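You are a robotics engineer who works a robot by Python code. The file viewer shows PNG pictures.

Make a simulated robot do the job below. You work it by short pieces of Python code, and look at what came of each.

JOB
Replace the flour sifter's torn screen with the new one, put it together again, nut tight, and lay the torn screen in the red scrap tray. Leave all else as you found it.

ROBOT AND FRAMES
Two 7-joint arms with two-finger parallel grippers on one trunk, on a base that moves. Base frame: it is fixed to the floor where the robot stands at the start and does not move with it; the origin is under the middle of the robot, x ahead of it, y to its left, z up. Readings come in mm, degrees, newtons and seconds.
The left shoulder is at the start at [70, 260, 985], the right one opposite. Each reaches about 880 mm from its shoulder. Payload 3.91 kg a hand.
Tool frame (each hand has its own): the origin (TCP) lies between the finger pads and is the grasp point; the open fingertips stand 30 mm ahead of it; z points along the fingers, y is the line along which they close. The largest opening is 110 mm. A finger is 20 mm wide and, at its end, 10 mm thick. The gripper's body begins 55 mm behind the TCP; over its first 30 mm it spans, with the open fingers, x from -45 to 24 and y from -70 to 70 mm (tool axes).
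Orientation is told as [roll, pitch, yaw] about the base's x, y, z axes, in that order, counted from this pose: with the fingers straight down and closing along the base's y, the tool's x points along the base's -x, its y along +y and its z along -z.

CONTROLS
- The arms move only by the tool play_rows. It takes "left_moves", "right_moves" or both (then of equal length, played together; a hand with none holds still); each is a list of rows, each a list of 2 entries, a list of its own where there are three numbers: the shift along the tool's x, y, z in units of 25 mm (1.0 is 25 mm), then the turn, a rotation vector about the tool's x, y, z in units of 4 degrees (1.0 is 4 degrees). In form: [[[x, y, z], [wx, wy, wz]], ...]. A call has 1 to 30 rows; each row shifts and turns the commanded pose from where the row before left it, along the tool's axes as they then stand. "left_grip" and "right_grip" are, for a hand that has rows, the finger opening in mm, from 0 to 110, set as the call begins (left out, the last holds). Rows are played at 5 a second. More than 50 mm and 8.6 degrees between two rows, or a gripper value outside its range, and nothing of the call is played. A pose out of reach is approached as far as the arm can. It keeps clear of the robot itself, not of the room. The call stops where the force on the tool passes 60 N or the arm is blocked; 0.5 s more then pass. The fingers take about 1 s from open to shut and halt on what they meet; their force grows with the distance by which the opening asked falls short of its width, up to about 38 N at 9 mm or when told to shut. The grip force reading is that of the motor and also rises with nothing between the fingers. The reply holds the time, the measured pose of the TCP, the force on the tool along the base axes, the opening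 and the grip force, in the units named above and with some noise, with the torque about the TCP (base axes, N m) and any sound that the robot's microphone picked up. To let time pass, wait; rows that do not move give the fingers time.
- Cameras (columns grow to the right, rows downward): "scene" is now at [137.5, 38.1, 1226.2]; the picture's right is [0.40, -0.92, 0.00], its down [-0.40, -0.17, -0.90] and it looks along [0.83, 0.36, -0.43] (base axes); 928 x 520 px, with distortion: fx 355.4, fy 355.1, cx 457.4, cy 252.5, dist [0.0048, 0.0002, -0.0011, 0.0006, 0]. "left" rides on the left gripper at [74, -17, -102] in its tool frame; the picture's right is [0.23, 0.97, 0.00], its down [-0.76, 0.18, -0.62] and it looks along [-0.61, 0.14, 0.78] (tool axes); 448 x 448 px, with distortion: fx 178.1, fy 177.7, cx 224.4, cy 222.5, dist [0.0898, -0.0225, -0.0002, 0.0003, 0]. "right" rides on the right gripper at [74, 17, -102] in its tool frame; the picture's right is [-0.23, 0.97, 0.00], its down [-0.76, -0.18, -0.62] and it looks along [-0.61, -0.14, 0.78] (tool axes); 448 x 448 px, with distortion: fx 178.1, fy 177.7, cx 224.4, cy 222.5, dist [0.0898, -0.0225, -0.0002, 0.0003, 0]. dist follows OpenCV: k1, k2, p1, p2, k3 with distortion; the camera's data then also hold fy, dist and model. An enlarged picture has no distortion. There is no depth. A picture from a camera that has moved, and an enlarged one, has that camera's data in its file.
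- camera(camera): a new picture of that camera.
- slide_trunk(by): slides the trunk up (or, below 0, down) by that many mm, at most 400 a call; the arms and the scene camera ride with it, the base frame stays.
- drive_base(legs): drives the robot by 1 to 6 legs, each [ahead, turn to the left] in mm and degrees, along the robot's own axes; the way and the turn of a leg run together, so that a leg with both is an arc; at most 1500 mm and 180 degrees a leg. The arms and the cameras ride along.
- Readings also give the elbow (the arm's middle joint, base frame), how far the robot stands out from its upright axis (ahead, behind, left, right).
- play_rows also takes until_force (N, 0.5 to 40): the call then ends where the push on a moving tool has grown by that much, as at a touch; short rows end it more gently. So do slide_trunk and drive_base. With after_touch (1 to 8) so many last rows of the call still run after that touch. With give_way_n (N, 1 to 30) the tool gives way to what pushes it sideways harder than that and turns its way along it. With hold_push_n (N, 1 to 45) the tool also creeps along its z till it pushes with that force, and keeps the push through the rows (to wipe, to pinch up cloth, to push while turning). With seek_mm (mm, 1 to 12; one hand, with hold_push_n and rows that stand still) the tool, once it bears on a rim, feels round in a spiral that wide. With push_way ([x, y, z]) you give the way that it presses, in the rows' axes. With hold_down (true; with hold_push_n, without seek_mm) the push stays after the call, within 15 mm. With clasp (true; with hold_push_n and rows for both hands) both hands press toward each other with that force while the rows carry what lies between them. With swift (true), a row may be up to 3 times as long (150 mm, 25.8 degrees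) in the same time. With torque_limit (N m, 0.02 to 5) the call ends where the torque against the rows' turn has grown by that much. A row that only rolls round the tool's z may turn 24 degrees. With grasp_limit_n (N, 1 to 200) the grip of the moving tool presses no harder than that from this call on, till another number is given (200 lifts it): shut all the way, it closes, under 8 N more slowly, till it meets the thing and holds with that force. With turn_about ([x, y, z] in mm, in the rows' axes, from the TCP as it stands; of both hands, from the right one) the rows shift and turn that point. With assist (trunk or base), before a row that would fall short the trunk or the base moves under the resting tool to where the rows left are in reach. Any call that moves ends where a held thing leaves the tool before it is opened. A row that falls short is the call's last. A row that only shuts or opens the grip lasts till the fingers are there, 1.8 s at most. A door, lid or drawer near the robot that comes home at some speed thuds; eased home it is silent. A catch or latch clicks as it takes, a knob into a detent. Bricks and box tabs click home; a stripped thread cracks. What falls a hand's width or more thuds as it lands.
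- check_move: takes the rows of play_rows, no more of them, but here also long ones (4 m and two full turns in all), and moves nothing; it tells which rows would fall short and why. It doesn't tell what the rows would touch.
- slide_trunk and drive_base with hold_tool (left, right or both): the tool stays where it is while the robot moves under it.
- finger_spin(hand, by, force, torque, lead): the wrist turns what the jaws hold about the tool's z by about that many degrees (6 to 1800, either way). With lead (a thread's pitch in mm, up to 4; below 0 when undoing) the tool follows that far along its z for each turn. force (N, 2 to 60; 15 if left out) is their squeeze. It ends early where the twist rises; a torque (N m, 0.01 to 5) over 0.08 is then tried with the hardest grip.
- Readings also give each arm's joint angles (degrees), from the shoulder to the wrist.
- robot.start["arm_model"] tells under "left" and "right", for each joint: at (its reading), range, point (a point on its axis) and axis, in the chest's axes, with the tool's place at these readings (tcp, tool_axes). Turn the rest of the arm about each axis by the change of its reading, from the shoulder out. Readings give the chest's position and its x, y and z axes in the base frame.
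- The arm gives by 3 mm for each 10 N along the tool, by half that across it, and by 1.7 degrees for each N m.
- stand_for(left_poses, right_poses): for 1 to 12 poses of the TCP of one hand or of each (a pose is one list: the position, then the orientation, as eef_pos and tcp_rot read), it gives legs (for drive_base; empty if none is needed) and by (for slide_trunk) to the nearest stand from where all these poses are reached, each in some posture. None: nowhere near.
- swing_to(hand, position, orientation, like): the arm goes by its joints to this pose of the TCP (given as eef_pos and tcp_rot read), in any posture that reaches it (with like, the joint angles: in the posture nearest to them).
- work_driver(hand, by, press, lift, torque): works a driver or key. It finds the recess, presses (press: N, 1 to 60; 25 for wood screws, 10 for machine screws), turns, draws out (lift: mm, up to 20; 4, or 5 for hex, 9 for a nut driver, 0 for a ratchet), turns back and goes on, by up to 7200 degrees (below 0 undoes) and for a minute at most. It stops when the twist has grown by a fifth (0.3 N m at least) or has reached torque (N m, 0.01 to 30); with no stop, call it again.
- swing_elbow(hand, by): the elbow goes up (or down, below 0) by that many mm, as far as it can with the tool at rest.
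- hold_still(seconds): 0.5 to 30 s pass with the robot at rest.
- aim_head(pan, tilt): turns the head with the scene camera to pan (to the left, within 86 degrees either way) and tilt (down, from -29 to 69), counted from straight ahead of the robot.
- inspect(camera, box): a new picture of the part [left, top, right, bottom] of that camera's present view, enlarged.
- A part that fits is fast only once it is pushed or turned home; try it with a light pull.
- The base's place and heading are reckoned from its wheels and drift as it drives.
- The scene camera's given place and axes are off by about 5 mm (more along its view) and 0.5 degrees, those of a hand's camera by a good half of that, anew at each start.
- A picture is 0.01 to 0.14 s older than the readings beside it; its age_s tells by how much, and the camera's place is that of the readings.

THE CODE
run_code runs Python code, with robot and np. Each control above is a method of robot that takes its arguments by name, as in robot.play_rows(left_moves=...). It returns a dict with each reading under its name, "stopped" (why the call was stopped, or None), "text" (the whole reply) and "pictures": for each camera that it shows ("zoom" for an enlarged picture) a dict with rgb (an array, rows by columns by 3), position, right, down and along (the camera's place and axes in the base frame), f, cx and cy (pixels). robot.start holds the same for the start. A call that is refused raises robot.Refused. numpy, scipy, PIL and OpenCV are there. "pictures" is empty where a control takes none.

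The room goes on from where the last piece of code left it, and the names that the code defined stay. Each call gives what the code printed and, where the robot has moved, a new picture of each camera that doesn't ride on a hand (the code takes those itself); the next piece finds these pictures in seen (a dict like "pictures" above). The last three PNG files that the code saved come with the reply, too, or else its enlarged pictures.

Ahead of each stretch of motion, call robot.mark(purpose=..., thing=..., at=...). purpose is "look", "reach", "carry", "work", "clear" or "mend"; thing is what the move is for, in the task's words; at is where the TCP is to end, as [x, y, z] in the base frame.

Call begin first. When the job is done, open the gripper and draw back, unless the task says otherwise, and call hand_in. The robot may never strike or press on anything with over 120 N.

Request:
begin()

```text
The code runs in /workdir/runs/start0.
time_s: 0.0
left_eef_pos: [453.6, 441.7, 1010.2]
left_tcp_rot: [-0.1, 0.0, 0.0]
left_ft_force: [-0.6, 0.5, -0.3]
left_torque: [-0.05, 0.01, 0.0]
left_grip_width: 109.9
left_grasp_force: 0.1
left_joint angles: [-17.4, 146.5, 18.6, 99.2, -67.9, 50.0, 128.5]
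left_elbow: [194.1, 462.3, 1279.7]
right_eef_pos: [525.7, -38.4, 1065.4]
right_tcp_rot: [0.0, 0.0, 0.0]
right_ft_force: [0.1, -0.5, -0.4]
right_torque: [0.05, 0.03, 0.01]
right_grip_width: 110.2
right_grasp_force: 0.2
right_joint angles: [153.1, -9.5, -146.7, 76.8, -27.1, 74.0, -172.4]
right_elbow: [258.7, -176.8, 1304.2]
trunk travel left (down, up): [-495.0, 445.0]
robot x, y, heading: [1.2, -0.3, 0.0]
stands out: [571.0, 284.0, 540.0, 325.0]
chest position: [0.5, -0.9, 984.9]
chest axes: [[1.0, 0.0, -0.0001], [0.0, 1.0, -0.0002], [0.0001, 0.0002, 1.0]]
head pan, tilt: [23.4, 25.5]
at 0 s; pictures: scene
```

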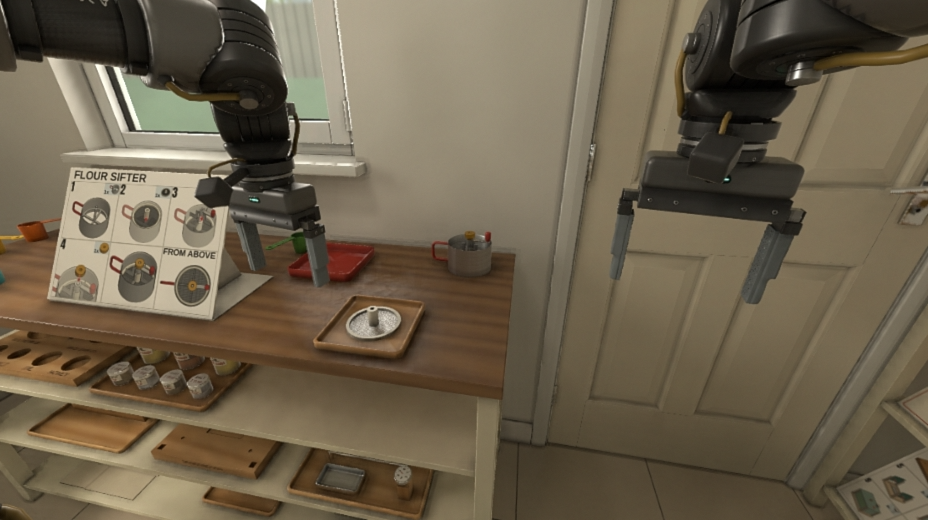

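```python
import cv2
from PIL import Image
def save(p,name):
    Image.fromarray(p['rgb']).save(name)
r=robot.inspect(camera='scene',box=[40,160,240,325]); save(r['pictures']['zoom'],'card.png')
print(r['pictures']['zoom'].keys(), r['pictures']['zoom']['rgb'].shape)
r=robot.inspect(camera='scene',box=[420,215,510,290]); save(r['pictures']['zoom'],'sifter.png')
r=robot.inspect(camera='scene',box=[305,285,435,365]); save(r['pictures']['zoom'],'screen.png')
print(robot.start.keys())
print(robot.start['arm_model'])
print({k:v for k,v in robot.start['pictures']['scene'].items() if k!='rgb'})
```

```text
dict_keys(['position', 'right', 'down', 'along', 'f', 'cx', 'cy', 'age_s', 'rgb']) (518, 928, 3)
dict_keys(['stopped', 'text', 'time_s', 'left_eef_pos', 'left_tcp_rot', 'left_ft_force', 'left_torque', 'left_grip_width', 'left_grasp_force', 'left_joint angles', 'left_elbow', 'right_eef_pos', 'right_tcp_rot', 'right_ft_force', 'right_torque', 'right_grip_width', 'right_grasp_force', 'right_joint angles', 'right_elbow', 'trunk travel left (down, up)', 'robot x, y, heading', 'stands out', 'chest position', 'chest axes', 'head pan, tilt', 'pictures', 'arm_model'])
{'left': {'at': [-17.42, 146.48, 18.58, 99.23, -67.87, 50.04, 128.52], 'range': [[-66.0, 170.0], [-23.0, 147.0], [-147.0, 147.0], [2.0, 144.0], [-84.0, 84.0], [-115.0, 115.0], [-172.0, 172.0]], 'point': [[69.9, 187.6, 0.1], [69.9, 260.0, 0.1], [98.2, 322.6, 90.4], [193.9, 460.7, 297.6], [416.3, 394.8, 265.3], [453.3, 441.3, 215.5], [453.3, 441.4, 160.5]], 'axis': [[0.0, -1.0, -0.0002], [0.9542, 0.0001, -0.2992], [-0.2494, -0.5521, -0.7956], [0.1475, 0.7903, -0.5947], [-0.3997, -0.5024, -0.7667], [-0.7825, 0.6226, 0.0], [-0.0002, -0.0003, 1.0]], 'slides': [False, False, False, False, False, False, False], 'tcp': [453.3, 441.4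, 25.5], 'tool_axes': [[-1.0, -0.0002, -0.0002], [-0.0002, 1.0, 0.0003], [0.0002, 0.0003, -1.0]]}, 'right': {'at': [153.13, -9.47, -146.68, 76.82, -27.1, 73.99, -172.37], 'range': [[-66.0, 170.0], [-23.0, 147.0], [-147.0, 147.0], [2.0, 144.0], [-84.0, 84.0], [-115.0, 115.0], [-172.0, 172.0]], 'point': [[69.9, -188.0, 0.0], [69.9, -260.3, 0.0], [120.4, -241.7, 99.9], [260.3, -181.3, 318.8], [451.6, -49.0, 291.7], [525.5, -39.1, 270.4], [525.5, -39.1, 215.4]], 'axis': [[0.0, -1.0, -0.0002], [0.8921, 0.0001, -0.4518], [0.4456, 0.1644, 0.88], [-0.5522, 0.8242, 0.1257], [0.2731, 0.0364, 0.9613], [-0.1327, 0.9912, 0.0002], [0.0002, 0.0002, -1.0]], 'slides': [False, False, False, False, False, False, False], 'tcp': [525.5, -39.1, 80.4], 'tool_axes': [[-1.0, 0.0001, -0.0002], [0.0001, 1.0, 0.0002], [0.0002, 0.0002, -1.0]]}}
{'position': array([ 137.5,   38.1, 1226.2]), 'right': array([ 3.973e-01, -9.177e-01,  1.000e-04]), 'down': array([-0.3954, -0.1713, -0.9024]), 'along': array([ 0.8281,  0.3585, -0.4309]), 'f': 355.4, 'cx': 457.4, 'cy': 252.5, 'fy': 355.1, 'dist': array([ 0.0048,  0.0002, -0.0011,  0.0006,  0.    ]), 'model': 'radial', 'age_s': 0.036}
at 0 s; pictures: card.png, sifter.png, screen.png
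```

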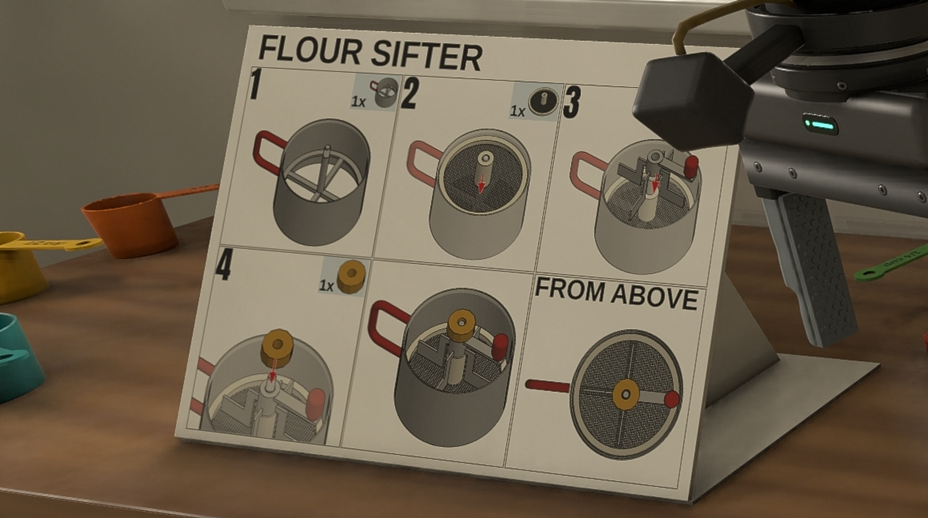

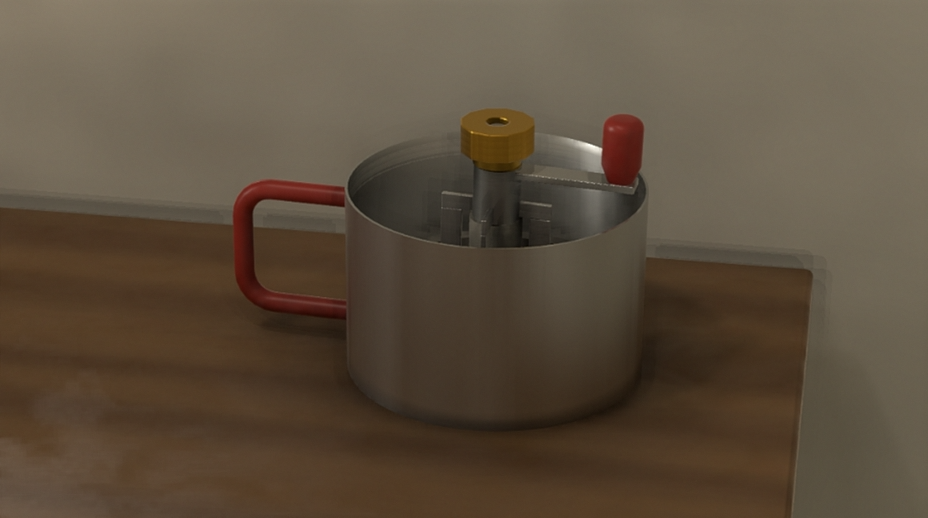

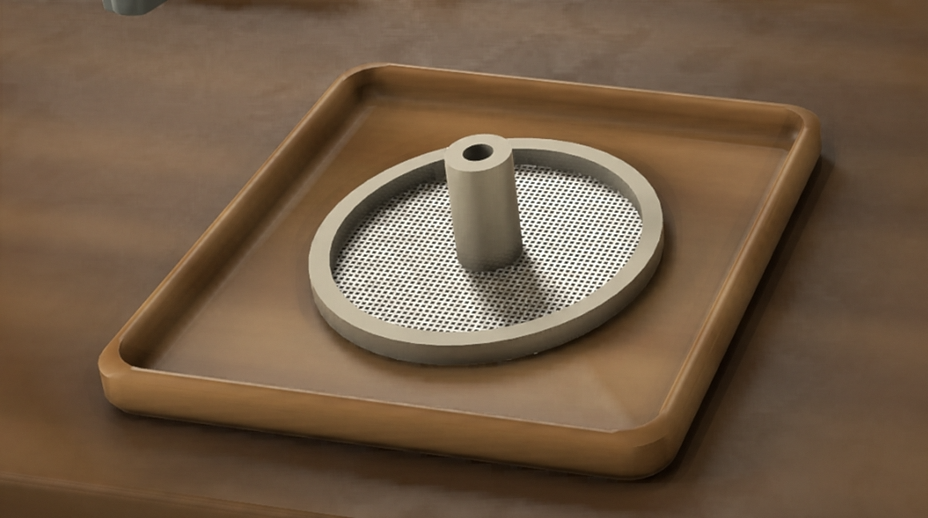

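```python
r=robot.inspect(camera='scene',box=[112,178,232,252]); save(r['pictures']['zoom'],'card1.png')
r=robot.inspect(camera='scene',box=[45,235,165,315]); save(r['pictures']['zoom'],'card2.png')
L0=robot.camera(camera='left')['pictures']['left']; R0=robot.camera(camera='right')['pictures']['right']
Image.fromarray(np.hstack([L0['rgb'],R0['rgb']])).resize((1792,896),Image.LANCZOS).save('hands.png')
print({k:v for k,v in L0.items() if k!='rgb'})
print({k:v for k,v in R0.items() if k!='rgb'})
```

```text
{'position': array([ 379.7,  426.3, 1113.2]), 'right': array([-0.2272,  0.9739, -0.0013]), 'down': array([0.7613, 0.1784, 0.6233]), 'along': array([ 0.6073,  0.1406, -0.7819]), 'f': 178.1, 'cx': 224.4, 'cy': 222.5, 'fy': 177.7, 'dist': array([ 0.0898, -0.0225, -0.0002,  0.0003,  0.    ]), 'model': 'radial', 'age_s': 0.036}
{'position': array([ 451.3,  -20.1, 1167.7]), 'right': array([0.2262, 0.9741, 0.    ]), 'down': array([ 0.7623, -0.177 ,  0.6225]), 'along': array([ 0.6064, -0.1408, -0.7826]), 'f': 178.1, 'cx': 224.4, 'cy': 222.5, 'fy': 177.7, 'dist': array([ 0.0898, -0.0225, -0.0002,  0.0003,  0.    ]), 'model': 'radial', 'age_s': 0.045}
at 0 s; pictures: card1.png, card2.png, hands.png
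```

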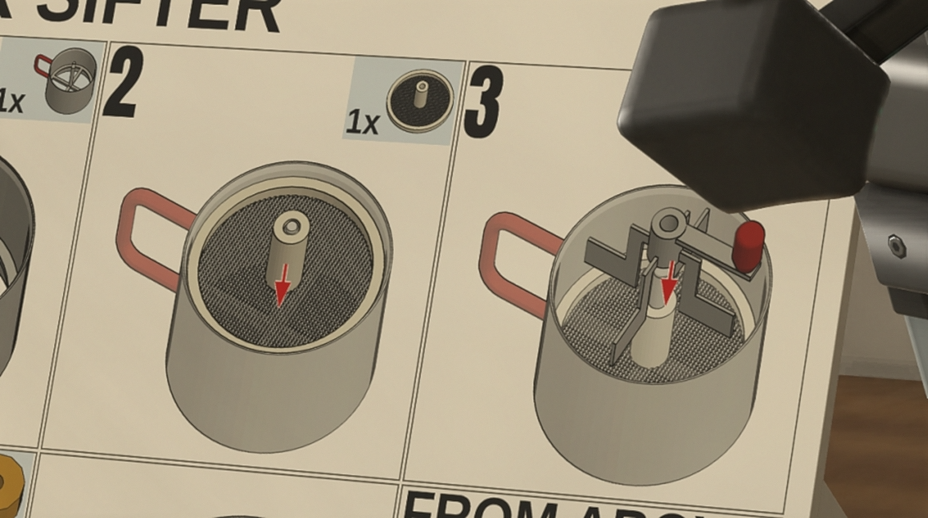

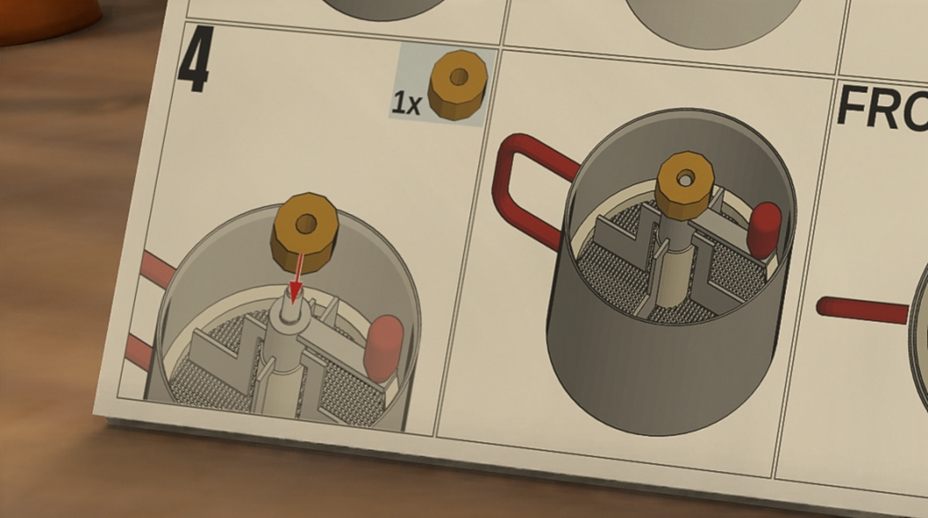

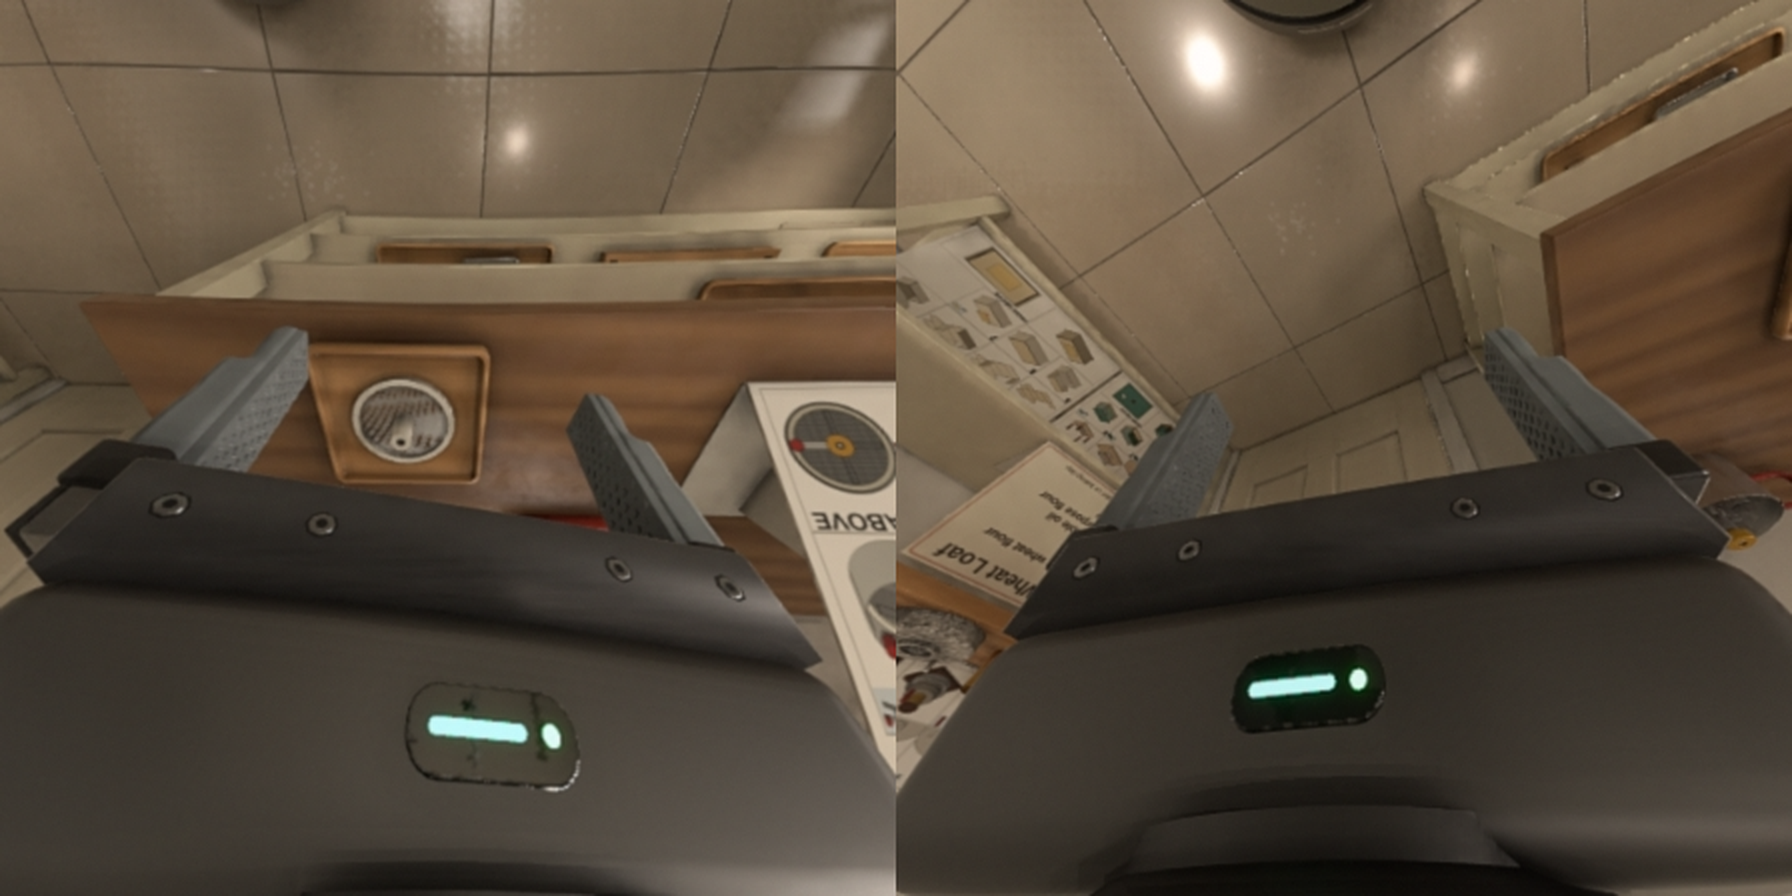

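```python
def ray(p,u,v):
    f=p['f']; fy=p.get('fy',f)
    if 'dist' in p and p['dist'] is not None and np.any(p['dist']):
        K=np.array([[f,0,p['cx']],[0,fy,p['cy']],[0,0,1.]])
        x,y=cv2.undistortPoints(np.array([[[u,v]]],float),K,np.array(p['dist'],float))[0,0]
    else:
        x,y=(u-p['cx'])/f,(v-p['cy'])/fy
    d=np.array(p['along'])+x*np.array(p['right'])+y*np.array(p['down'])
    return np.array(p['position'],float),d/np.linalg.norm(d)
def proj(p,X):
    X=np.atleast_2d(np.array(X,float))-np.array(p['position'])
    c=np.stack([X@np.array(p['right']),X@np.array(p['down']),X@np.array(p['along'])],1)
    f=p['f']; fy=p.get('fy',f)
    K=np.array([[f,0,p['cx']],[0,fy,p['cy']],[0,0,1.]])
    d=np.array(p['dist'],float) if 'dist' in p and p['dist'] is not None else np.zeros(5)
    return cv2.projectPoints(c,np.zeros(3),np.zeros(3),K,d)[0][:,0]
def onz(p,u,v,z):
    o,d=ray(p,u,v); return o+d*(z-o[2])/d[2]
def tri(*obs):
    A=np.zeros((3,3));b=np.zeros(3);rs=[]
    for p,u,v in obs:
        o,d=ray(p,u,v);M=np.eye(3)-np.outer(d,d);A+=M;b+=M@o;rs.append((o,M))
    X=np.linalg.solve(A,b)
    return X,[round(float(np.linalg.norm(M@(X-o))),2) for o,M in rs]
np.set_printoptions(precision=1,suppress=True)
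def insp(cam,box,name):
    p=robot.inspect(camera=cam,box=box)['pictures']['zoom']; save(p,name); return p
S_scr=insp('scene',[305,285,435,365],'screen_s.png')
S_sif=robot.inspect(camera='scene',box=[420,215,510,290])['pictures']['zoom']
L_scr=insp('left',[145,160,255,255],'screen_l.png')
R_sif=insp('right',[385,215,448,290],'sif_r.png')
S0=robot.start['pictures']['scene']
print({k:v for k,v in L_scr.items() if k!='rgb'},L_scr['rgb'].shape)
```

```text
{'position': array([ 379.7,  426.3, 1113.2]), 'right': array([-0.2,  1. , -0. ]), 'down': array([0.8, 0.2, 0.6]), 'along': array([ 0.6,  0.1, -0.8]), 'f': 734.8, 'cx': 322.1, 'cy': 284.6, 'age_s': 0.036} (448, 448, 3)
at 0 s; pictures: screen_s.png, screen_l.png, sif_r.png
```

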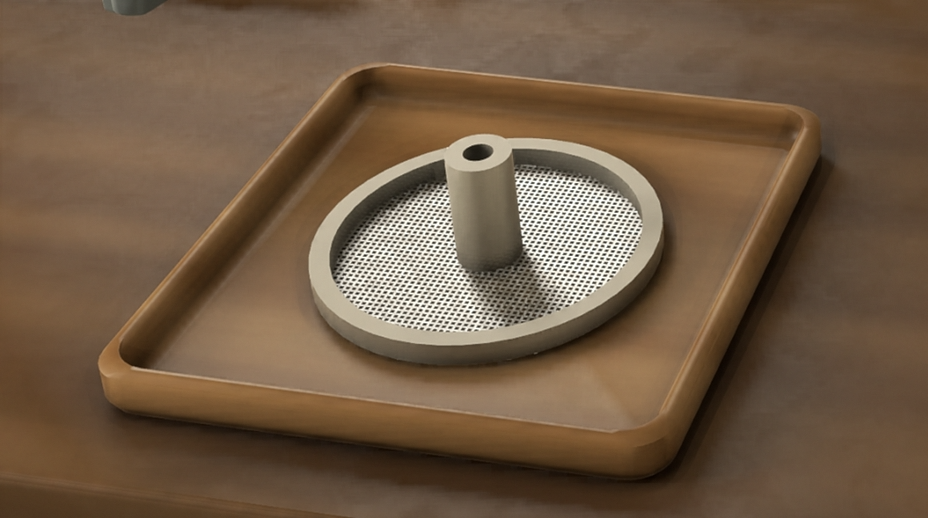

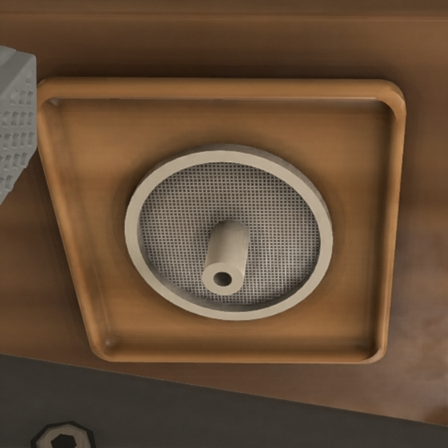

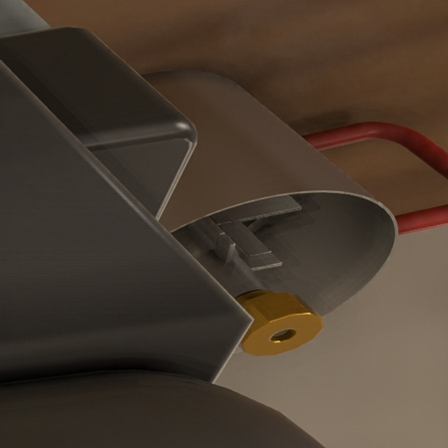

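```python
hub,e=tri((S_scr,478,152),(L_scr,222,279)); print('hub top',hub,e)
nut,e=tri((S_sif,497.5,121),(R_sif,283,335)); print('nut top',nut,e)
c,e=tri((S0,502,389),(L0,40,151),(R0,(1557-896)/2,235/2)); print('table corner',c,e)
print(tri((S0,502,389),(L0,40,151)))
for zt in (830,840,850):
    print(zt,[onz(S0,u,v,zt) for u,v in [(502,389),(516,254),(0,314),(330,265),(469,268),(373,324)]])
```

```text
hub top [613.9 429.1 820.2] [1.12, 1.12]
nut top [898.  334.8 895.8] [4.07, 4.07]
table corner [553.1 145.6 785.6] [7.08, 1.28, 6.39]
(array([557.2, 140.3, 778. ]), [1.14, 1.14])
830 [array([507.2, 128.5, 830. ]), array([950.4, 226.3, 830. ]), array([ 306.7, 1050.9,  830. ]), array([712.5, 621.4, 830. ]), array([831.5, 308.6, 830. ]), array([560.4, 388.6, 830. ])]
840 [array([497.9, 126.3, 840. ]), array([929.9, 221.6, 840. ]), array([ 302.4, 1025.3,  840. ]), array([698. , 606.7, 840. ]), array([814. , 301.8, 840. ]), array([549.7, 379.7, 840. ])]
850 [array([488.5, 124. , 850. ]), array([909.3, 216.8, 850. ]), array([298.1, 999.8, 850. ]), array([683.5, 592. , 850. ]), array([796.5, 294.9, 850. ]), array([539. , 370.9, 850. ])]
at 0 s; pictures: none, as the robot has not moved
```

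```python
zt=779
def circ(p,pts,z):
    P=np.array([onz(p,u,v,z)[:2] for u,v in pts])
    A=np.c_[2*P,np.ones(len(P))]; s=np.linalg.lstsq(A,(P**2).sum(1),rcond=None)[0]
    R=np.sqrt(s[2]+s[0]**2+s[1]**2)
    return s[:2],round(R,1),np.round(np.std(np.linalg.norm(P-s[:2],axis=1)),2)
for z in (850,860,865,870,875,880): print(z,circ(S_sif,[(346,190),(647,188),(497,248),(400,231),(600,230),(400,148),(590,143)],z))
print('base front',onz(S_sif,497,430,zt), 'sides',onz(S_sif,348,372,zt),onz(S_sif,640,372,zt))
for z in (785,790,795): print('screen',z,circ(S_scr,[(309,262),(663,215),(450,345),(540,139),(600,302),(370,184)],z),circ(L_scr,[(125,228),(332,240),(228,150),(230,320),(160,168),(302,294)],z))
print('wood tray',[onz(S_scr,u,v,zt+14) for u,v in [(100,360),(365,62),(822,110),(665,440)]])
print('wood tray',[onz(L_scr,u,v,zt+14) for u,v in [(36,80),(405,82),(385,362),(100,362)]])
p=insp('scene',[270,215,400,300],'red.png'); S_red=p
print('table',[onz(S0,u,v,zt) for u,v in [(502,389),(516,254),(0,314),(215,319),(272,277)]])
```

```text
850 (array([932.7, 346.5]), np.float64(55.3), np.float64(1.64))
860 (array([911.6, 338.3]), np.float64(53.8), np.float64(1.6))
865 (array([901. , 334.2]), np.float64(53.1), np.float64(1.58))
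870 (array([890.5, 330.1]), np.float64(52.3), np.float64(1.56))
875 (array([879.9, 326. ]), np.float64(51.6), np.float64(1.54))
880 (array([869.3, 321.9]), np.float64(50.9), np.float64(1.51))
base front [875.2 323.1 779. ] sides [894.5 392.5 779. ] [939.2 289.2 779. ]
screen 785 (array([616.7, 432.1]), np.float64(53.8), np.float64(0.83)) (array([617.2, 428.7]), np.float64(55.8), np.float64(0.94))
screen 790 (array([611.3, 427.6]), np.float64(53.2), np.float64(0.82)) (array([613.6, 428.6]), np.float64(54.9), np.float64(0.93))
screen 795 (array([605.9, 423.1]), np.float64(52.6), np.float64(0.81)) (array([610. , 428.6]), np.float64(54.1), np.float64(0.91))
wood tray [array([514. , 492.5, 793. ]), array([674.2, 524.1, 793. ]), array([711.1, 362.8, 793. ]), array([549.8, 325.5, 793. ])]
wood tray [array([541.9, 329.6, 793. ]), array([504.5, 493.9, 793. ]), array([678.3, 534.8, 793. ]), array([717.9, 365.9, 793. ])]
table [array([554.8, 140.2, 779. ]), array([1055. ,  250.5,  779. ]), array([ 328.4, 1181.3,  779. ]), array([497.5, 747.2, 779. ]), array([675.4, 786. , 779. ])]
at 0 s; pictures: red.png
```

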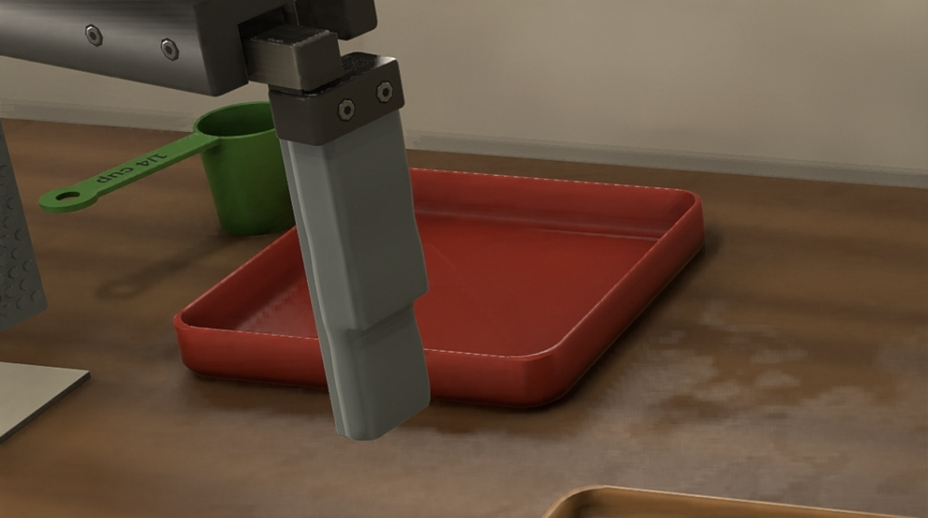

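```python
C0=np.array([555.,140.]); ang=np.radians(12.3); nA=np.array([np.cos(ang),np.sin(ang)]); nB=np.array([-np.sin(ang),np.cos(ang)])
def ab(P): P=np.array(P); return np.r_[(P[:2]-C0)@nA,(P[:2]-C0)@nB,P[2:]]
def xy(a,b,z=None):
    q=C0+a*nA+b*nB
    return q if z is None else np.r_[q,z]
print('red rim',[ab(onz(S_red,u,v,zt+25)) for u,v in [(172,318),(548,357),(700,192)]], 'red base',[ab(onz(S_red,u,v,zt)) for u,v in [(185,372),(548,405),(705,245)]])
print('green cup',ab(onz(S_red,255,228,zt)))
print('card',[ab(onz(S0,u,v,zt)) for u,v in [(215,319),(272,277),(48,299)]])
print('card top right',tri((S0,234,172),(L0,445,400)))
p1=insp('right',[140,0,270,60],'base_r.png'); p2=insp('left',[70,0,200,60],'base_l.png')
p3=insp('scene',[180,150,300,270],'cardr.png')
```

```text
red rim [array([269.6, 566.9, 804. ]), array([268.7, 397.7, 804. ]), array([430.8, 401.7, 804. ])] red base [array([268.5, 565.8, 779. ]), array([272.4, 403.1, 779. ]), array([425.6, 399.7, 779. ])]
green cup [401.5 618.9 779. ]
card [array([ 73.1, 605.5, 779. ]), array([255.2, 605.5, 779. ]), array([  65.5, 1037.1,  779. ])]
card top right (array([ 613.9,  737. , 1064.9]), [3.16, 3.16])
at 0 s; pictures: base_r.png, base_l.png, cardr.png
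```

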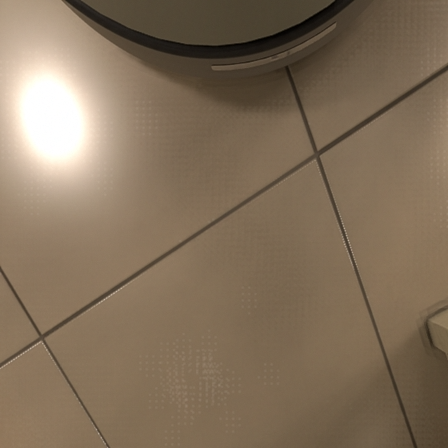

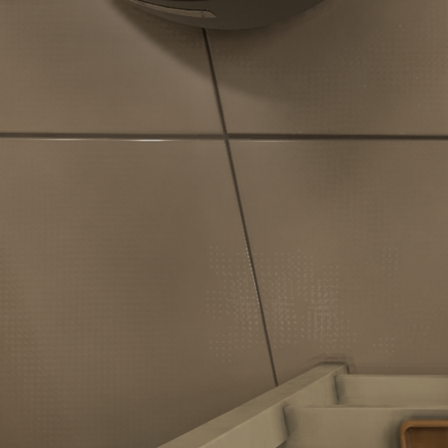

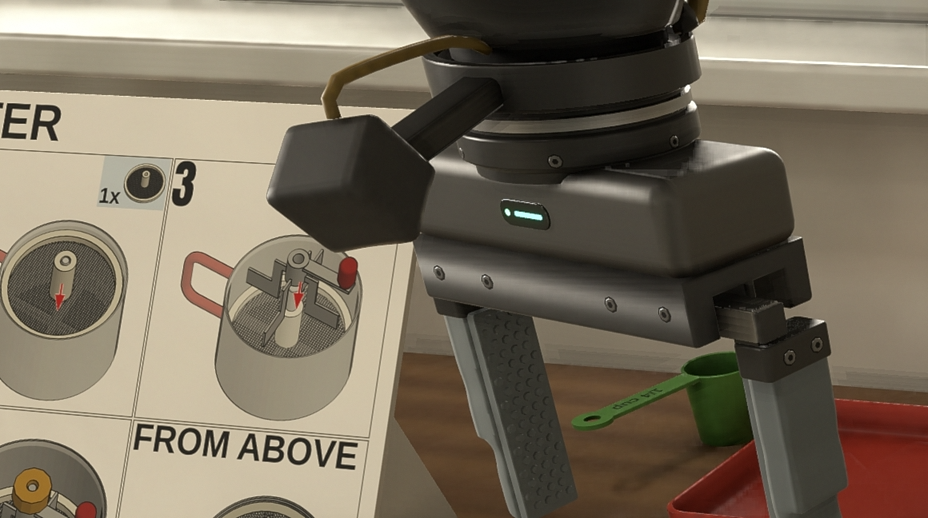

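```python
for z in (100,150,200,250,300):
    print(z,'top',circ(p1,[(80,2),(130,30),(200,45),(270,37),(335,5)],z),'low',[np.linalg.norm(onz(p1,u,v,z)[:2]).round() for u,v in [(130,50),(220,77),(300,60),(355,15)]],[np.linalg.norm(onz(p2,u,v,z)[:2]).round() for u,v in [(160,18),(235,30),(305,10)]])
from scipy.spatial.transform import Rotation as Rot
from scipy.optimize import least_squares
AM=robot.start['arm_model']
R0T=np.diag([-1.,1,-1])
def Rrpy(rpy): return Rot.from_euler('xyz',rpy,degrees=True).as_matrix()@R0T
def rpyR(R): return Rot.from_matrix(R@R0T.T).as_euler('xyz',degrees=True)
def rod(a,t):
    K=np.array([[0,-a[2],a[1]],[a[2],0,-a[0]],[-a[1],a[0],0]]); return np.eye(3)+np.sin(t)*K+(1-np.cos(t))*K@K
def fk(h,q):
    m=AM[h]; R=np.eye(3); t=np.zeros(3); pts=[]
    for i in range(7):
        a=np.array(m['axis'][i]); a=a/np.linalg.norm(a); p=np.array(m['point'][i])
        pts.append(R@p+t)
        Ri=rod(a,np.radians(q[i]-m['at'][i])); t=R@(p-Ri@p)+t; R=R@Ri
    return R@np.array(m['tcp'])+t, R@np.array(m['tool_axes']).T, np.array(pts)
def ik(h,P,R,q0,w=0.02):
    m=AM[h]; lo,hi=np.array(m['range']).T
    def f(q):
        p,r,_=fk(h,q); return np.r_[p-P,200*Rot.from_matrix(r@R.T).as_rotvec(),w*(q-q0)]
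    s=least_squares(f,np.clip(q0,lo+1.01,hi-1.01),bounds=(lo+1,hi-1))
    return s.x,np.linalg.norm(s.fun[:6])
print(fk('right',np.array(AM['right']['at']))[:2])
for h in ('left','right'):
    pts=np.array(AM[h]['point']); print(np.linalg.norm(np.diff(pts,axis=0),axis=1))
sif=np.array([927,343,880.])
print(robot.stand_for(right_poses=[list(sif)+[0,0,12],list(sif+[0,0,100])+[0,0,12]]))
```

```text
100 top (array([-58.6,   8.5]), np.float64(322.0), np.float64(0.35)) low [np.float64(283.0), np.float64(287.0), np.float64(289.0), np.float64(285.0)] [np.float64(281.0), np.float64(285.0), np.float64(288.0)]
150 top (array([-34.7,   7.2]), np.float64(306.9), np.float64(0.33)) low [np.float64(288.0), np.float64(294.0), np.float64(297.0), np.float64(291.0)] [np.float64(287.0), np.float64(296.0), np.float64(301.0)]
200 top (array([-10.8,   5.9]), np.float64(291.8), np.float64(0.31)) low [np.float64(294.0), np.float64(302.0), np.float64(304.0), np.float64(298.0)] [np.float64(295.0), np.float64(307.0), np.float64(314.0)]
250 top (array([13.1,  4.5]), np.float64(276.7), np.float64(0.3)) low [np.float64(300.0), np.float64(309.0), np.float64(311.0), np.float64(304.0)] [np.float64(304.0), np.float64(319.0), np.float64(328.0)]
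300 top (array([36.9,  3.2]), np.float64(261.7), np.float64(0.28)) low [np.float64(306.0), np.float64(317.0), np.float64(319.0), np.float64(311.0)] [np.float64(315.0), np.float64(331.0), np.float64(341.0)]
(array([525.5, -39.1,  80.4]), array([[-1.,  0.,  0.],
       [ 0.,  1.,  0.],
       [-0.,  0., -1.]]))
[ 72.4 113.5 266.8 234.2  77.5  55. ]
[ 72.3 113.5 266.7 234.2  77.5  55. ]
{'stopped': None, 'text': 'legs: [[0.0, 33.7], [270.4, 0.0], [0.0, 26.3]]\nby: 0.0', 'legs': [[0.0, 33.7], [270.4, 0.0], [0.0, 26.3]], 'by': 0.0, 'pictures': {}}
at 0 s; pictures: scene
```

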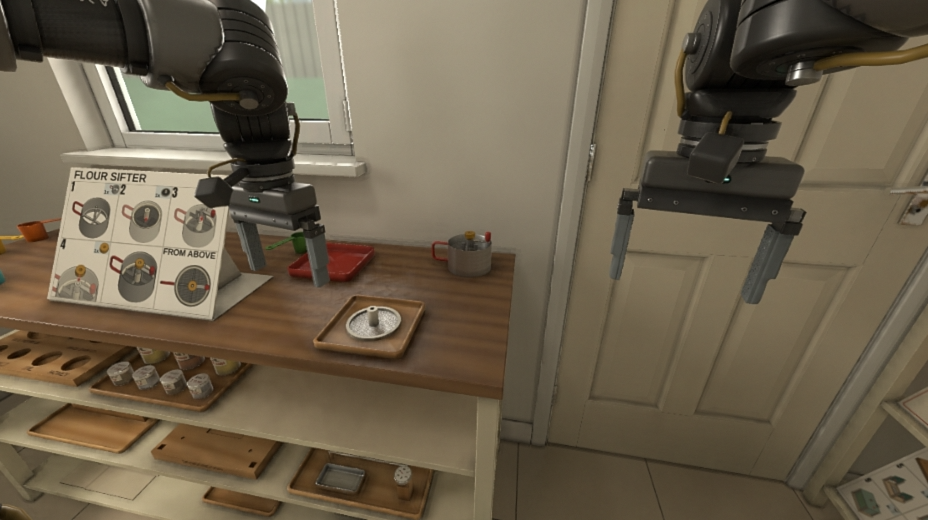

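```python
print('leg foot',ab(onz(p2,347,364,0)),ab(onz(p2,322,366,0)),ab(onz(p1,428,320,0)))
print('edge',[ab(onz(L0,u,v,zt)) for u,v in [(40,151),(200,151),(330,152),(445,154)]])
# handle from scene zoom, assuming it lies in the plane a=407
def ona(p,u,v,a):
    o,d=ray(p,u,v); s=(a-(o[:2]-C0)@nA)/(d[:2]@nA); return o+s*d
for nm,(u,v) in dict(bar_mid=(244,250),top=(300,191),bot=(310,308),nut=(497.5,121),knob=(622,117),cupL=(346,250),cupR=(646,250)).items(): print(nm,ab(ona(S_sif,u,v,407)))
def Rtab(yaw,pitch=90):
    # tool orientation; yaw from the table's inward normal; pitch = angle of the fingers below the horizontal
    return Rrpy([0,-(90-pitch),12.3+yaw])
print(Rtab(-35,30))
def tochest(P,R,st):
    a,b,th,z=st; Rc=Rot.from_euler('z',12.3+th,degrees=True).as_matrix(); o=xy(a,b,z)
    return Rc.T@(P-o),Rc.T@R
for th in (0,10,20,30):
  for B in (180,240,300):
    for zc in (1080,1200):
        st=(-315,B,th,zc); out=[]
        for h,P,R in [('right',xy(407,119,835),Rtab(90)),('right',xy(407,119,960),Rtab(90)),('right',xy(335,465,835),Rtab(90)),('left',xy(395,222,828),Rtab(-35,25))]:
            p,r=tochest(P,R,st); w=p-190*r[:,2]; out.append(round(np.linalg.norm(w-np.array([70,260 if h=='left' else -260,0]))))
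        print(th,B,zc,out)
```

```text
leg foot [11.8 53.7  0. ] [14.7 17.6  0. ] [19.3 16.6  0. ]
edge [array([  2.9,  -0.5, 779. ]), array([ -7.8, 274.3, 779. ]), array([ -6.8, 505.1, 779. ]), array([ -1. , 698.4, 779. ])]
bar_mid [407.  220.2 816.9]
top [407.  197.2 844. ]
bot [407.  194.2 794.1]
nut [407.  121.1 879. ]
knob [407.   74.8 884.2]
cupL [407.  179.4 820.6]
cupR [407.   63.7 831.1]
[[-0.5  0.4  0.8]
 [ 0.2  0.9 -0.3]
 [-0.9  0.  -0.5]]
0 180 1080 [684, 685, 798, 541]
0 180 1200 [704, 684, 815, 590]
0 240 1080 [669, 670, 758, 557]
0 240 1200 [689, 669, 776, 605]
0 300 1080 [659, 660, 721, 579]
0 300 1200 [680, 659, 740, 626]
10 180 1080 [637, 639, 755, 586]
10 180 1200 [659, 637, 773, 631]
10 240 1080 [623, 624, 714, 602]
10 240 1200 [644, 622, 733, 646]
10 300 1080 [614, 615, 676, 623]
10 300 1200 [636, 613, 696, 666]
20 180 1080 [592, 593, 710, 630]
20 180 1200 [615, 591, 729, 672]
20 240 1080 [579, 580, 668, 644]
20 240 1200 [602, 578, 689, 686]
20 300 1080 [571, 573, 630, 664]
20 300 1200 [595, 571, 652, 705]
30 180 1080 [550, 551, 663, 672]
30 180 1200 [574, 549, 684, 712]
30 240 1080 [539, 540, 622, 685]
30 240 1200 [564, 538, 643, 724]
30 300 1080 [534, 536, 583, 703]
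30 300 1200 [560, 534, 606, 742]
at 0 s; pictures: none, as the robot has not moved
```

```python
rng=np.random.default_rng(0)
def sols(h,P,R,st,n=25):
    p,r=tochest(P,R,st); lo,hi=np.array(AM[h]['range']).T; out=[]
    for i in range(n):
        q0=lo+(hi-lo)*rng.random(7)
        q,e=ik(h,p,r,q0,w=0.001)
        if e<1: out.append(q)
    return out
def show(h,P,R,st,n=25):
    lo,hi=np.array(AM[h]['range']).T
    ss=sols(h,P,R,st,n); ss.sort(key=lambda q:fk(h,q)[2][3][2])
    for q in ss: print('  ',q.round(),'elbow',fk(h,q)[2][3].round(),'margin',np.minimum(q-lo,hi-q).min().round())
import time; t=time.time()
st=(-315,290,20,1080)
for yaw in (0,90):
    print('right yaw',yaw); show('right',xy(407,119,895),Rtab(yaw),st,20)
print('left'); show('left',xy(395,226,826),Rtab(-35,25),st,20)
print(time.time()-t)
```

```text
right yaw 0
   [ 109.   34. -117.   64.  -83.   21.  137.] elbow [ 384. -452.   93.] margin 1.0
   [ 115.   -3.  130.   72.   60.   36. -140.] elbow [ 421. -267.  145.] margin 17.0
   [ 120.   29. -146.   72.  -58.   36.  151.] elbow [ 377. -428.  147.] margin 1.0
   [ 121.    2.  146.   77.   39.   42. -152.] elbow [ 405. -290.  175.] margin 1.0
right yaw 90
   [ 109.   34. -117.   64.  -83.   21.   47.] elbow [ 384. -452.   93.] margin 1.0
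   [ 109.   34. -117.   64.  -83.   21.   47.] elbow [ 384. -452.   93.] margin 1.0
   [ 109.   34. -117.   64.  -83.   21.   47.] elbow [ 384. -452.   93.] margin 1.0
   [106.  -6. 107.  64.  83.  21. 143.] elbow [ 438. -252.   93.] margin 1.0
   [121.   2. 146.  77.  39.  42. 118.] elbow [ 405. -290.  175.] margin 1.0
   [121.   2. 146.  77.  39.  42. 118.] elbow [ 405. -290.  175.] margin 1.0
   [121.   2. 146.  77.  39.  42. 118.] elbow [ 405. -290.  175.] margin 1.0
left
   [ 61. -22. -62.  43. -19. -21.  48.] elbow [ 375.   93. -152.] margin 1.0
   [ 61. -22. -62.  43. -19. -21.  48.] elbow [ 375.   93. -152.] margin 1.0
   [ 62. -22. -66.  43. -19. -20.  52.] elbow [ 379.   95. -147.] margin 1.0
   [ 72. -20. -91.  44. -14. -14.  79.] elbow [ 398.  101. -104.] margin 3.0
   [ 73. -20. -93.  44. -14. -13.  82.] elbow [ 400.  100. -100.] margin 3.0
   [  81.  -22. -113.   45.   -7.  -10.  103.] elbow [404.  92. -65.] margin 1.0
   [  81.  -22. -113.   45.   -7.  -10.  103.] elbow [404.  92. -65.] margin 1.0
   [  81.  -22. -113.   45.   -7.  -10.  103.] elbow [404.  92. -65.] margin 1.0
   [  81.  -22. -113.   45.   -7.  -10.  103.] elbow [404.  92. -65.] margin 1.0
19.279136657714844
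at 0 s; pictures: none, as the robot has not moved
```

```python
def ikm(h,P,R,st,q0):
    # solution with the best joint margin near q0
    p,r=tochest(P,R,st); lo,hi=np.array(AM[h]['range']).T
    def f(q):
        pp,rr,_=fk(h,q); m=np.minimum(q-lo,hi-q)
        return np.r_[pp-p,200*Rot.from_matrix(rr@r.T).as_rotvec(),0.05*np.maximum(0,25-m)**1.5/5,0.001*(q-q0)]
    s=least_squares(f,np.clip(q0,lo+1,hi-1),bounds=(lo,hi),max_nfev=60)
    return s.x,np.linalg.norm(s.fun[:6]),np.minimum(s.x-lo,hi-s.x).min()
qr=np.array([115,30,-135,68,-68,30,90.]); ql=np.array([75,-10,-90,55,-10,-14,80.])
for st in [(-300,280,14,985),(-300,280,14,1060),(-300,280,14,1130),(-300,250,18,1060)]:
    print(st)
    for nm,h,P,R in [('sif low','right',xy(407,119,835),Rtab(90)),('sif hi','right',xy(407,119,980),Rtab(90)),('tray','right',xy(338,471,830),Rtab(70)),('tray hi','right',xy(338,471,900),Rtab(70)),('new','right',xy(119,270,825),Rtab(90)),('park','right',xy(270,90,815),Rtab(90)),('handle','left',xy(395,232,826),Rtab(-45,25))]:
        q,e,m=ikm(h,P,R,st,qr if h=='right' else ql); print('  ',nm,q.round(),round(e,1),round(m))
```

```text
(-300, 280, 14, 985)
   sif low [ 117.   21. -134.   63.  -71.   37.   53.] 0.0 13
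   sif hi [ 127.   10. -147.   46.  -84.   58.   34.] 6.5 0
   tray [ 111.  -23. -147.   36.  -53.   61.  107.] 12.2 0
   tray hi [ 118.  -23. -147.   36.  -54.   67.  105.] 19.0 0
   new [ 125.   15. -113.  126.  -60.   20.  124.] 0.0 18
   park [ 126.   38. -129.  108.  -67.   21.   79.] 0.0 17
   handle [ 84.  -3. -89.  67. -23. -12.  89.] 0.0 20
(-300, 280, 14, 1060)
   sif low [ 109.   23. -130.   65.  -67.   29.   55.] 0.0 17
   sif hi [ 123.   16. -140.   57.  -75.   47.   47.] 0.0 7
   tray [ 103.  -23. -147.   35.  -51.   55.  108.] 10.1 0
   tray hi [ 111.  -23. -147.   36.  -52.   61.  107.] 11.9 0
   new [ 114.   13. -116.  126.  -60.    8.  123.] 0.0 18
   park [ 115.   40. -127.  108.  -65.   12.   78.] 0.0 19
   handle [ 75.  -4. -89.  62. -18. -12.  80.] 0.0 19
(-300, 280, 14, 1130)
   sif low [ 100.   24. -127.   62.  -64.   23.   55.] 0.0 20
   sif hi [ 117.   21. -134.   63.  -71.   37.   53.] 0.0 13
   tray [  95.  -23. -147.   32.  -49.   49.  107.] 12.5 0
   tray hi [ 103.  -23. -147.   35.  -51.   55.  108.] 10.1 0
   new [ 105.   12. -120.  123.  -60.   -2.  121.] 0.0 21
   park [ 104.   40. -125.  104.  -62.    4.   76.] 0.0 22
   handle [ 68.  -7. -90.  54. -13.  -8.  72.] 0.0 16
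(-300, 250, 18, 1060)
   sif low [ 110.   27. -130.   70.  -67.   27.   60.] 0.0 17
   sif hi [ 125.   20. -139.   63.  -75.   44.   53.] 0.0 8
   tray [ 101.  -23. -147.   29.  -56.   56.  104.] 10.3 0
   tray hi [ 109.  -22. -147.   33.  -57.   61.  105.] 12.8 0
   new [ 114.   13. -116.  126.  -60.    8.  127.] 0.0 18
   park [ 115.   42. -127.  111.  -65.   11.   83.] 0.0 19
   handle [ 76.  -7. -90.  58. -18.  -7.  79.] 0.0 16
at 0 s; pictures: none, as the robot has not moved
```

```python
st=(-300,280,14,1130)
for pitch in (80,72):
  for nm,P,yaw in [('tray',xy(340,473,830),35),('tray hi',xy(340,473,900),35),('sif',xy(407,119,835),20),('sif hi',xy(407,119,960),20)]:
    q,e,m=ikm('right',P,Rtab(yaw,pitch),st,qr+[0,0,0,0,0,0,40]); print(pitch,nm,q.round(),round(e,1),round(m))
robot.mark(purpose='look',thing='the way to the table',at=[454,442,1155])
r=robot.slide_trunk(by=145); print(r['text'])
r=robot.aim_head(pan=75,tilt=38); print(r['head pan, tilt'])
```

```text
80 tray [  94.  -19. -128.   35.  -59.   27.  133.] 0.0 4
80 tray hi [ 102.  -18. -127.   40.  -62.   32.  135.] 0.0 5
80 sif [ 101.   31. -122.   76.  -58.    9.  131.] 0.0 25
80 sif hi [ 116.   30. -127.   78.  -64.   20.  132.] 0.0 20
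72 tray [  91.   -9. -108.   49.  -63.    1.  130.] 0.0 14
72 tray hi [ 101.   -9. -113.   54.  -63.   10.  137.] 0.0 14
72 sif [ 102.   36. -122.   85.  -52.   -1.  134.] 0.0 25
72 sif hi [ 116.   35. -123.   87.  -61.   10.  136.] 0.0 23
time_s: 2.4
left_eef_pos: [453.9, 441.6, 1154.2]
left_tcp_rot: [-0.1, 0.0, 0.0]
left_ft_force: [0.1, 0.4, 0.0]
left_torque: [-0.02, 0.0, 0.01]
left_grip_width: 109.9
left_grasp_force: 0.1
left_joint angles: [-17.5, 146.4, 18.7, 99.1, -68.1, 50.0, 128.4]
left_elbow: [192.1, 459.4, 1427.1]
right_eef_pos: [526.8, -37.8, 1209.1]
right_tcp_rot: [0.0, 0.1, 0.0]
right_ft_force: [0.4, 0.1, -0.4]
right_torque: [-0.03, -0.01, 0.03]
right_grip_width: 110.2
right_grasp_force: 0.1
right_joint angles: [153.1, -9.5, -146.8, 76.8, -26.8, 74.0, -172.1]
right_elbow: [260.1, -178.0, 1447.7]
trunk travel left (down, up): [-640.0, 300.0]
robot x, y, heading: [1.2, -0.3, 0.0]
stands out: [571.0, 284.0, 541.0, 325.0]
chest position: [-0.4, 0.3, 1129.8]
chest axes: [[1.0, 0.0, -0.0004], [0.0, 1.0, -0.0003], [0.0004, 0.0003, 1.0]]
head pan, tilt: [23.4, 25.5]
[75.0, 38.0]
at 4 s; pictures: scene
```

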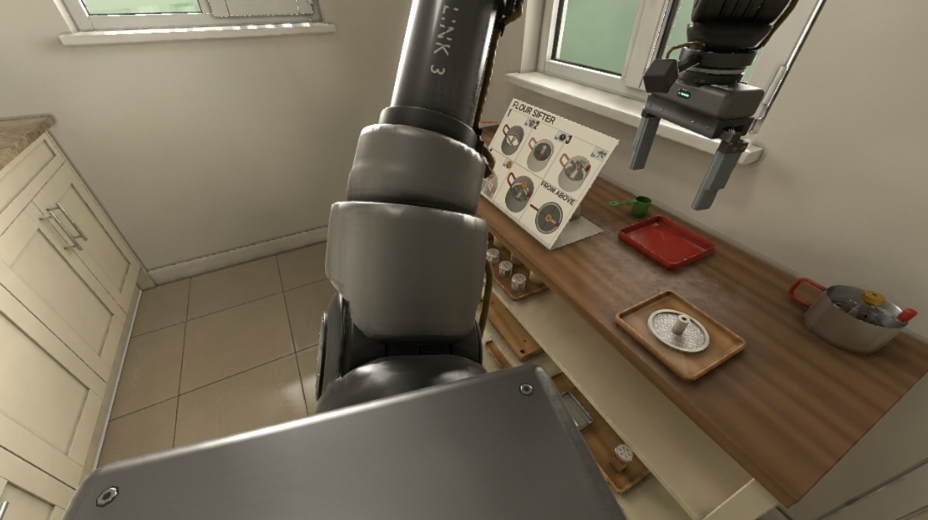

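```python
S1=seen['scene']
print('cabinet',[ab(onz(S1,u,v,0)) for u,v in [(140,292),(100,460)]])
print('card top',tri((S1,620,139),(S0,234,176))[0], ab(tri((S1,513,97),(S0,71,167))[0]))
def state():
    return robot.camera(camera='scene')
qL=np.array(r['left_joint angles'])
for P,rpy in [([430,260,-40],[0,-40,-35]),([450,300,-20],[0,-30,-30]),([480,330,0],[0,-30,-20])]:
    q,e,m=ikm('left',xy(-300,280,1130)+Rot.from_euler('z',26.3,degrees=True).apply(P),Rot.from_euler('z',26.3,degrees=True).as_matrix()@Rrpy(rpy),st,np.array([80,20,-100,100,-40,0,100.]))
    print(P,q.round(),e,m)
    for s in np.linspace(0,1,7):
        p,R,pts=fk('left',qL+(q-qL)*s); print('   ',p.round(),pts[3].round())
```

```text
cabinet [array([-1368.5,  2062.9,     0. ]), array([-1353.3,  1107.3,     0. ])]
card top [ 643.8  773.8 1048.2] [ 197.5  998.6 1053.5]
[430, 260, -40] [ 149.   59. -122.  143.  -53.    3.  142.] 0.02560378293836986 0.8250131548778938
    [453. 442.  26.] [194. 461. 297.]
    [367. 554.  17.] [ 55. 543. 252.]
    [339. 565. -60.] [ -8. 603. 144.]
    [ 381.  489. -115.] [ 22. 634.  42.]
    [ 428.  376. -109.] [109. 637.  11.]
    [440. 285. -75.] [186. 615.  67.]
    [430. 260. -40.] [193. 573. 177.]
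[450, 300, -20] [ 149.   57. -119.  132.  -64.   16.  139.] 0.00791217183185691 12.083505027169792
    [453. 442.  26.] [194. 461. 297.]
    [365. 555.  22.] [ 56. 545. 251.]
    [334. 570. -54.] [ -5. 605. 141.]
    [ 375.  502. -110.] [ 29. 635.  40.]
    [ 427.  398. -107.] [119. 636.  12.]
    [450. 317. -69.] [196. 610.  74.]
    [450. 300. -20.] [199. 563. 188.]
[480, 330, 0] [ 152.   55. -123.  125.  -66.   16.  141.] 0.002762451955871678 18.06786167973165
    [453. 442.  26.] [194. 461. 297.]
    [364. 563.  23.] [ 54. 547. 249.]
    [335. 583. -56.] [ -4. 607. 135.]
    [ 382.  516. -116.] [ 35. 636.  35.]
    [ 444.  414. -111.] [130. 635.  13.]
    [475. 338. -66.] [204. 605.  83.]
    [480. 330.  -0.] [198. 554. 203.]
at 4 s; pictures: none, as the robot has not moved
```

```python
def brief(r,hs=('left','right')):
    print('t',r['time_s'],'stopped:',r['stopped'])
    for h in hs:
        print(' ',h,r[h+'_eef_pos'],r[h+'_tcp_rot'],'F',r[h+'_ft_force'],'T',r[h+'_torque'],'w',r[h+'_grip_width'],'g',r[h+'_grasp_force'],'q',np.round(r[h+'_joint angles']))
    known=('time_s','left_','right_','trunk travel','robot x','stands out','chest','head pan')
    for l in r['text'].split('\n'):
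        if not l.startswith(known): print('  >',l)
robot.mark(purpose='reach',thing="the flour sifter's handle",at=[450,280,1110])
try:
    r=robot.swing_to(hand='left',position=[450,280,1110],orientation=[0,-35,-32],like=[145,55,-118,132,-60,12,136]); brief(r)
except robot.Refused as e: print('refused',e)
```

```text
t 9.9 stopped: None
  left [449.7, 279.8, 1109.5] [0.1, -35.0, -32.0] F [0.2, -0.7, 0.3] T [-0.01, -0.02, -0.02] w 109.9 g 0.2 q [ 144.   59. -112.  135.  -63.   11.  140.]
  right [526.5, -39.7, 1209.2] [0.0, 0.0, 0.0] F [-0.7, -0.2, -0.4] T [0.01, 0.03, 0.01] w 110.2 g 0.0 q [ 153.  -10. -147.   77.  -27.   74. -172.]
at 10 s; pictures: scene
```

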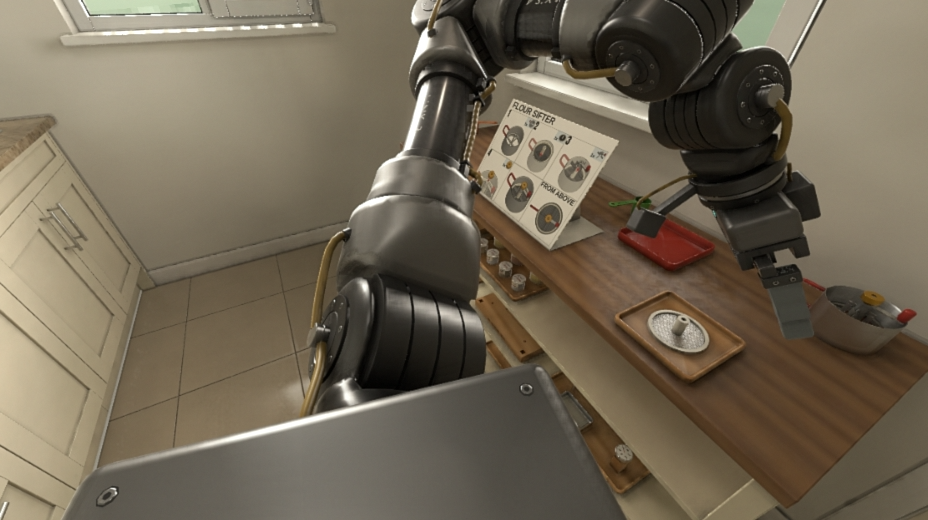

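```python
tg=xy(-302,280); cur=np.array(r['robot x, y, heading'])
d=tg-cur[:2]; th=np.degrees(np.arctan2(d[1],d[0]))
robot.mark(purpose='reach',thing='the flour sifter',at=[690,545,1209])
r=robot.drive_base(legs=[[0,float(th-cur[2])],[float(np.linalg.norm(d)),0],[0,float(26.3-th)]]); brief(r); print(r['robot x, y, heading'])
r=robot.aim_head(pan=-12,tilt=44); print(r['chest position'])
```

```text
t 17.1 stopped: None
  left [495.2, 796.7, 1110.4] [-0.1, -35.0, -6.7] F [-0.2, 0.2, 0.9] T [0.01, -0.03, 0.01] w 109.9 g 0.2 q [ 144.   59. -112.  135.  -63.   11.  140.]
  right [702.2, 541.7, 1210.0] [-0.1, -0.1, 25.5] F [-0.5, 0.3, 0.1] T [0.0, -0.03, 0.04] w 110.2 g 0.1 q [ 153.  -10. -147.   77.  -27.   74. -172.]
[207.7, 349.4, 25.7]
[210.0, 351.4, 1130.8]
at 19 s; pictures: scene
```

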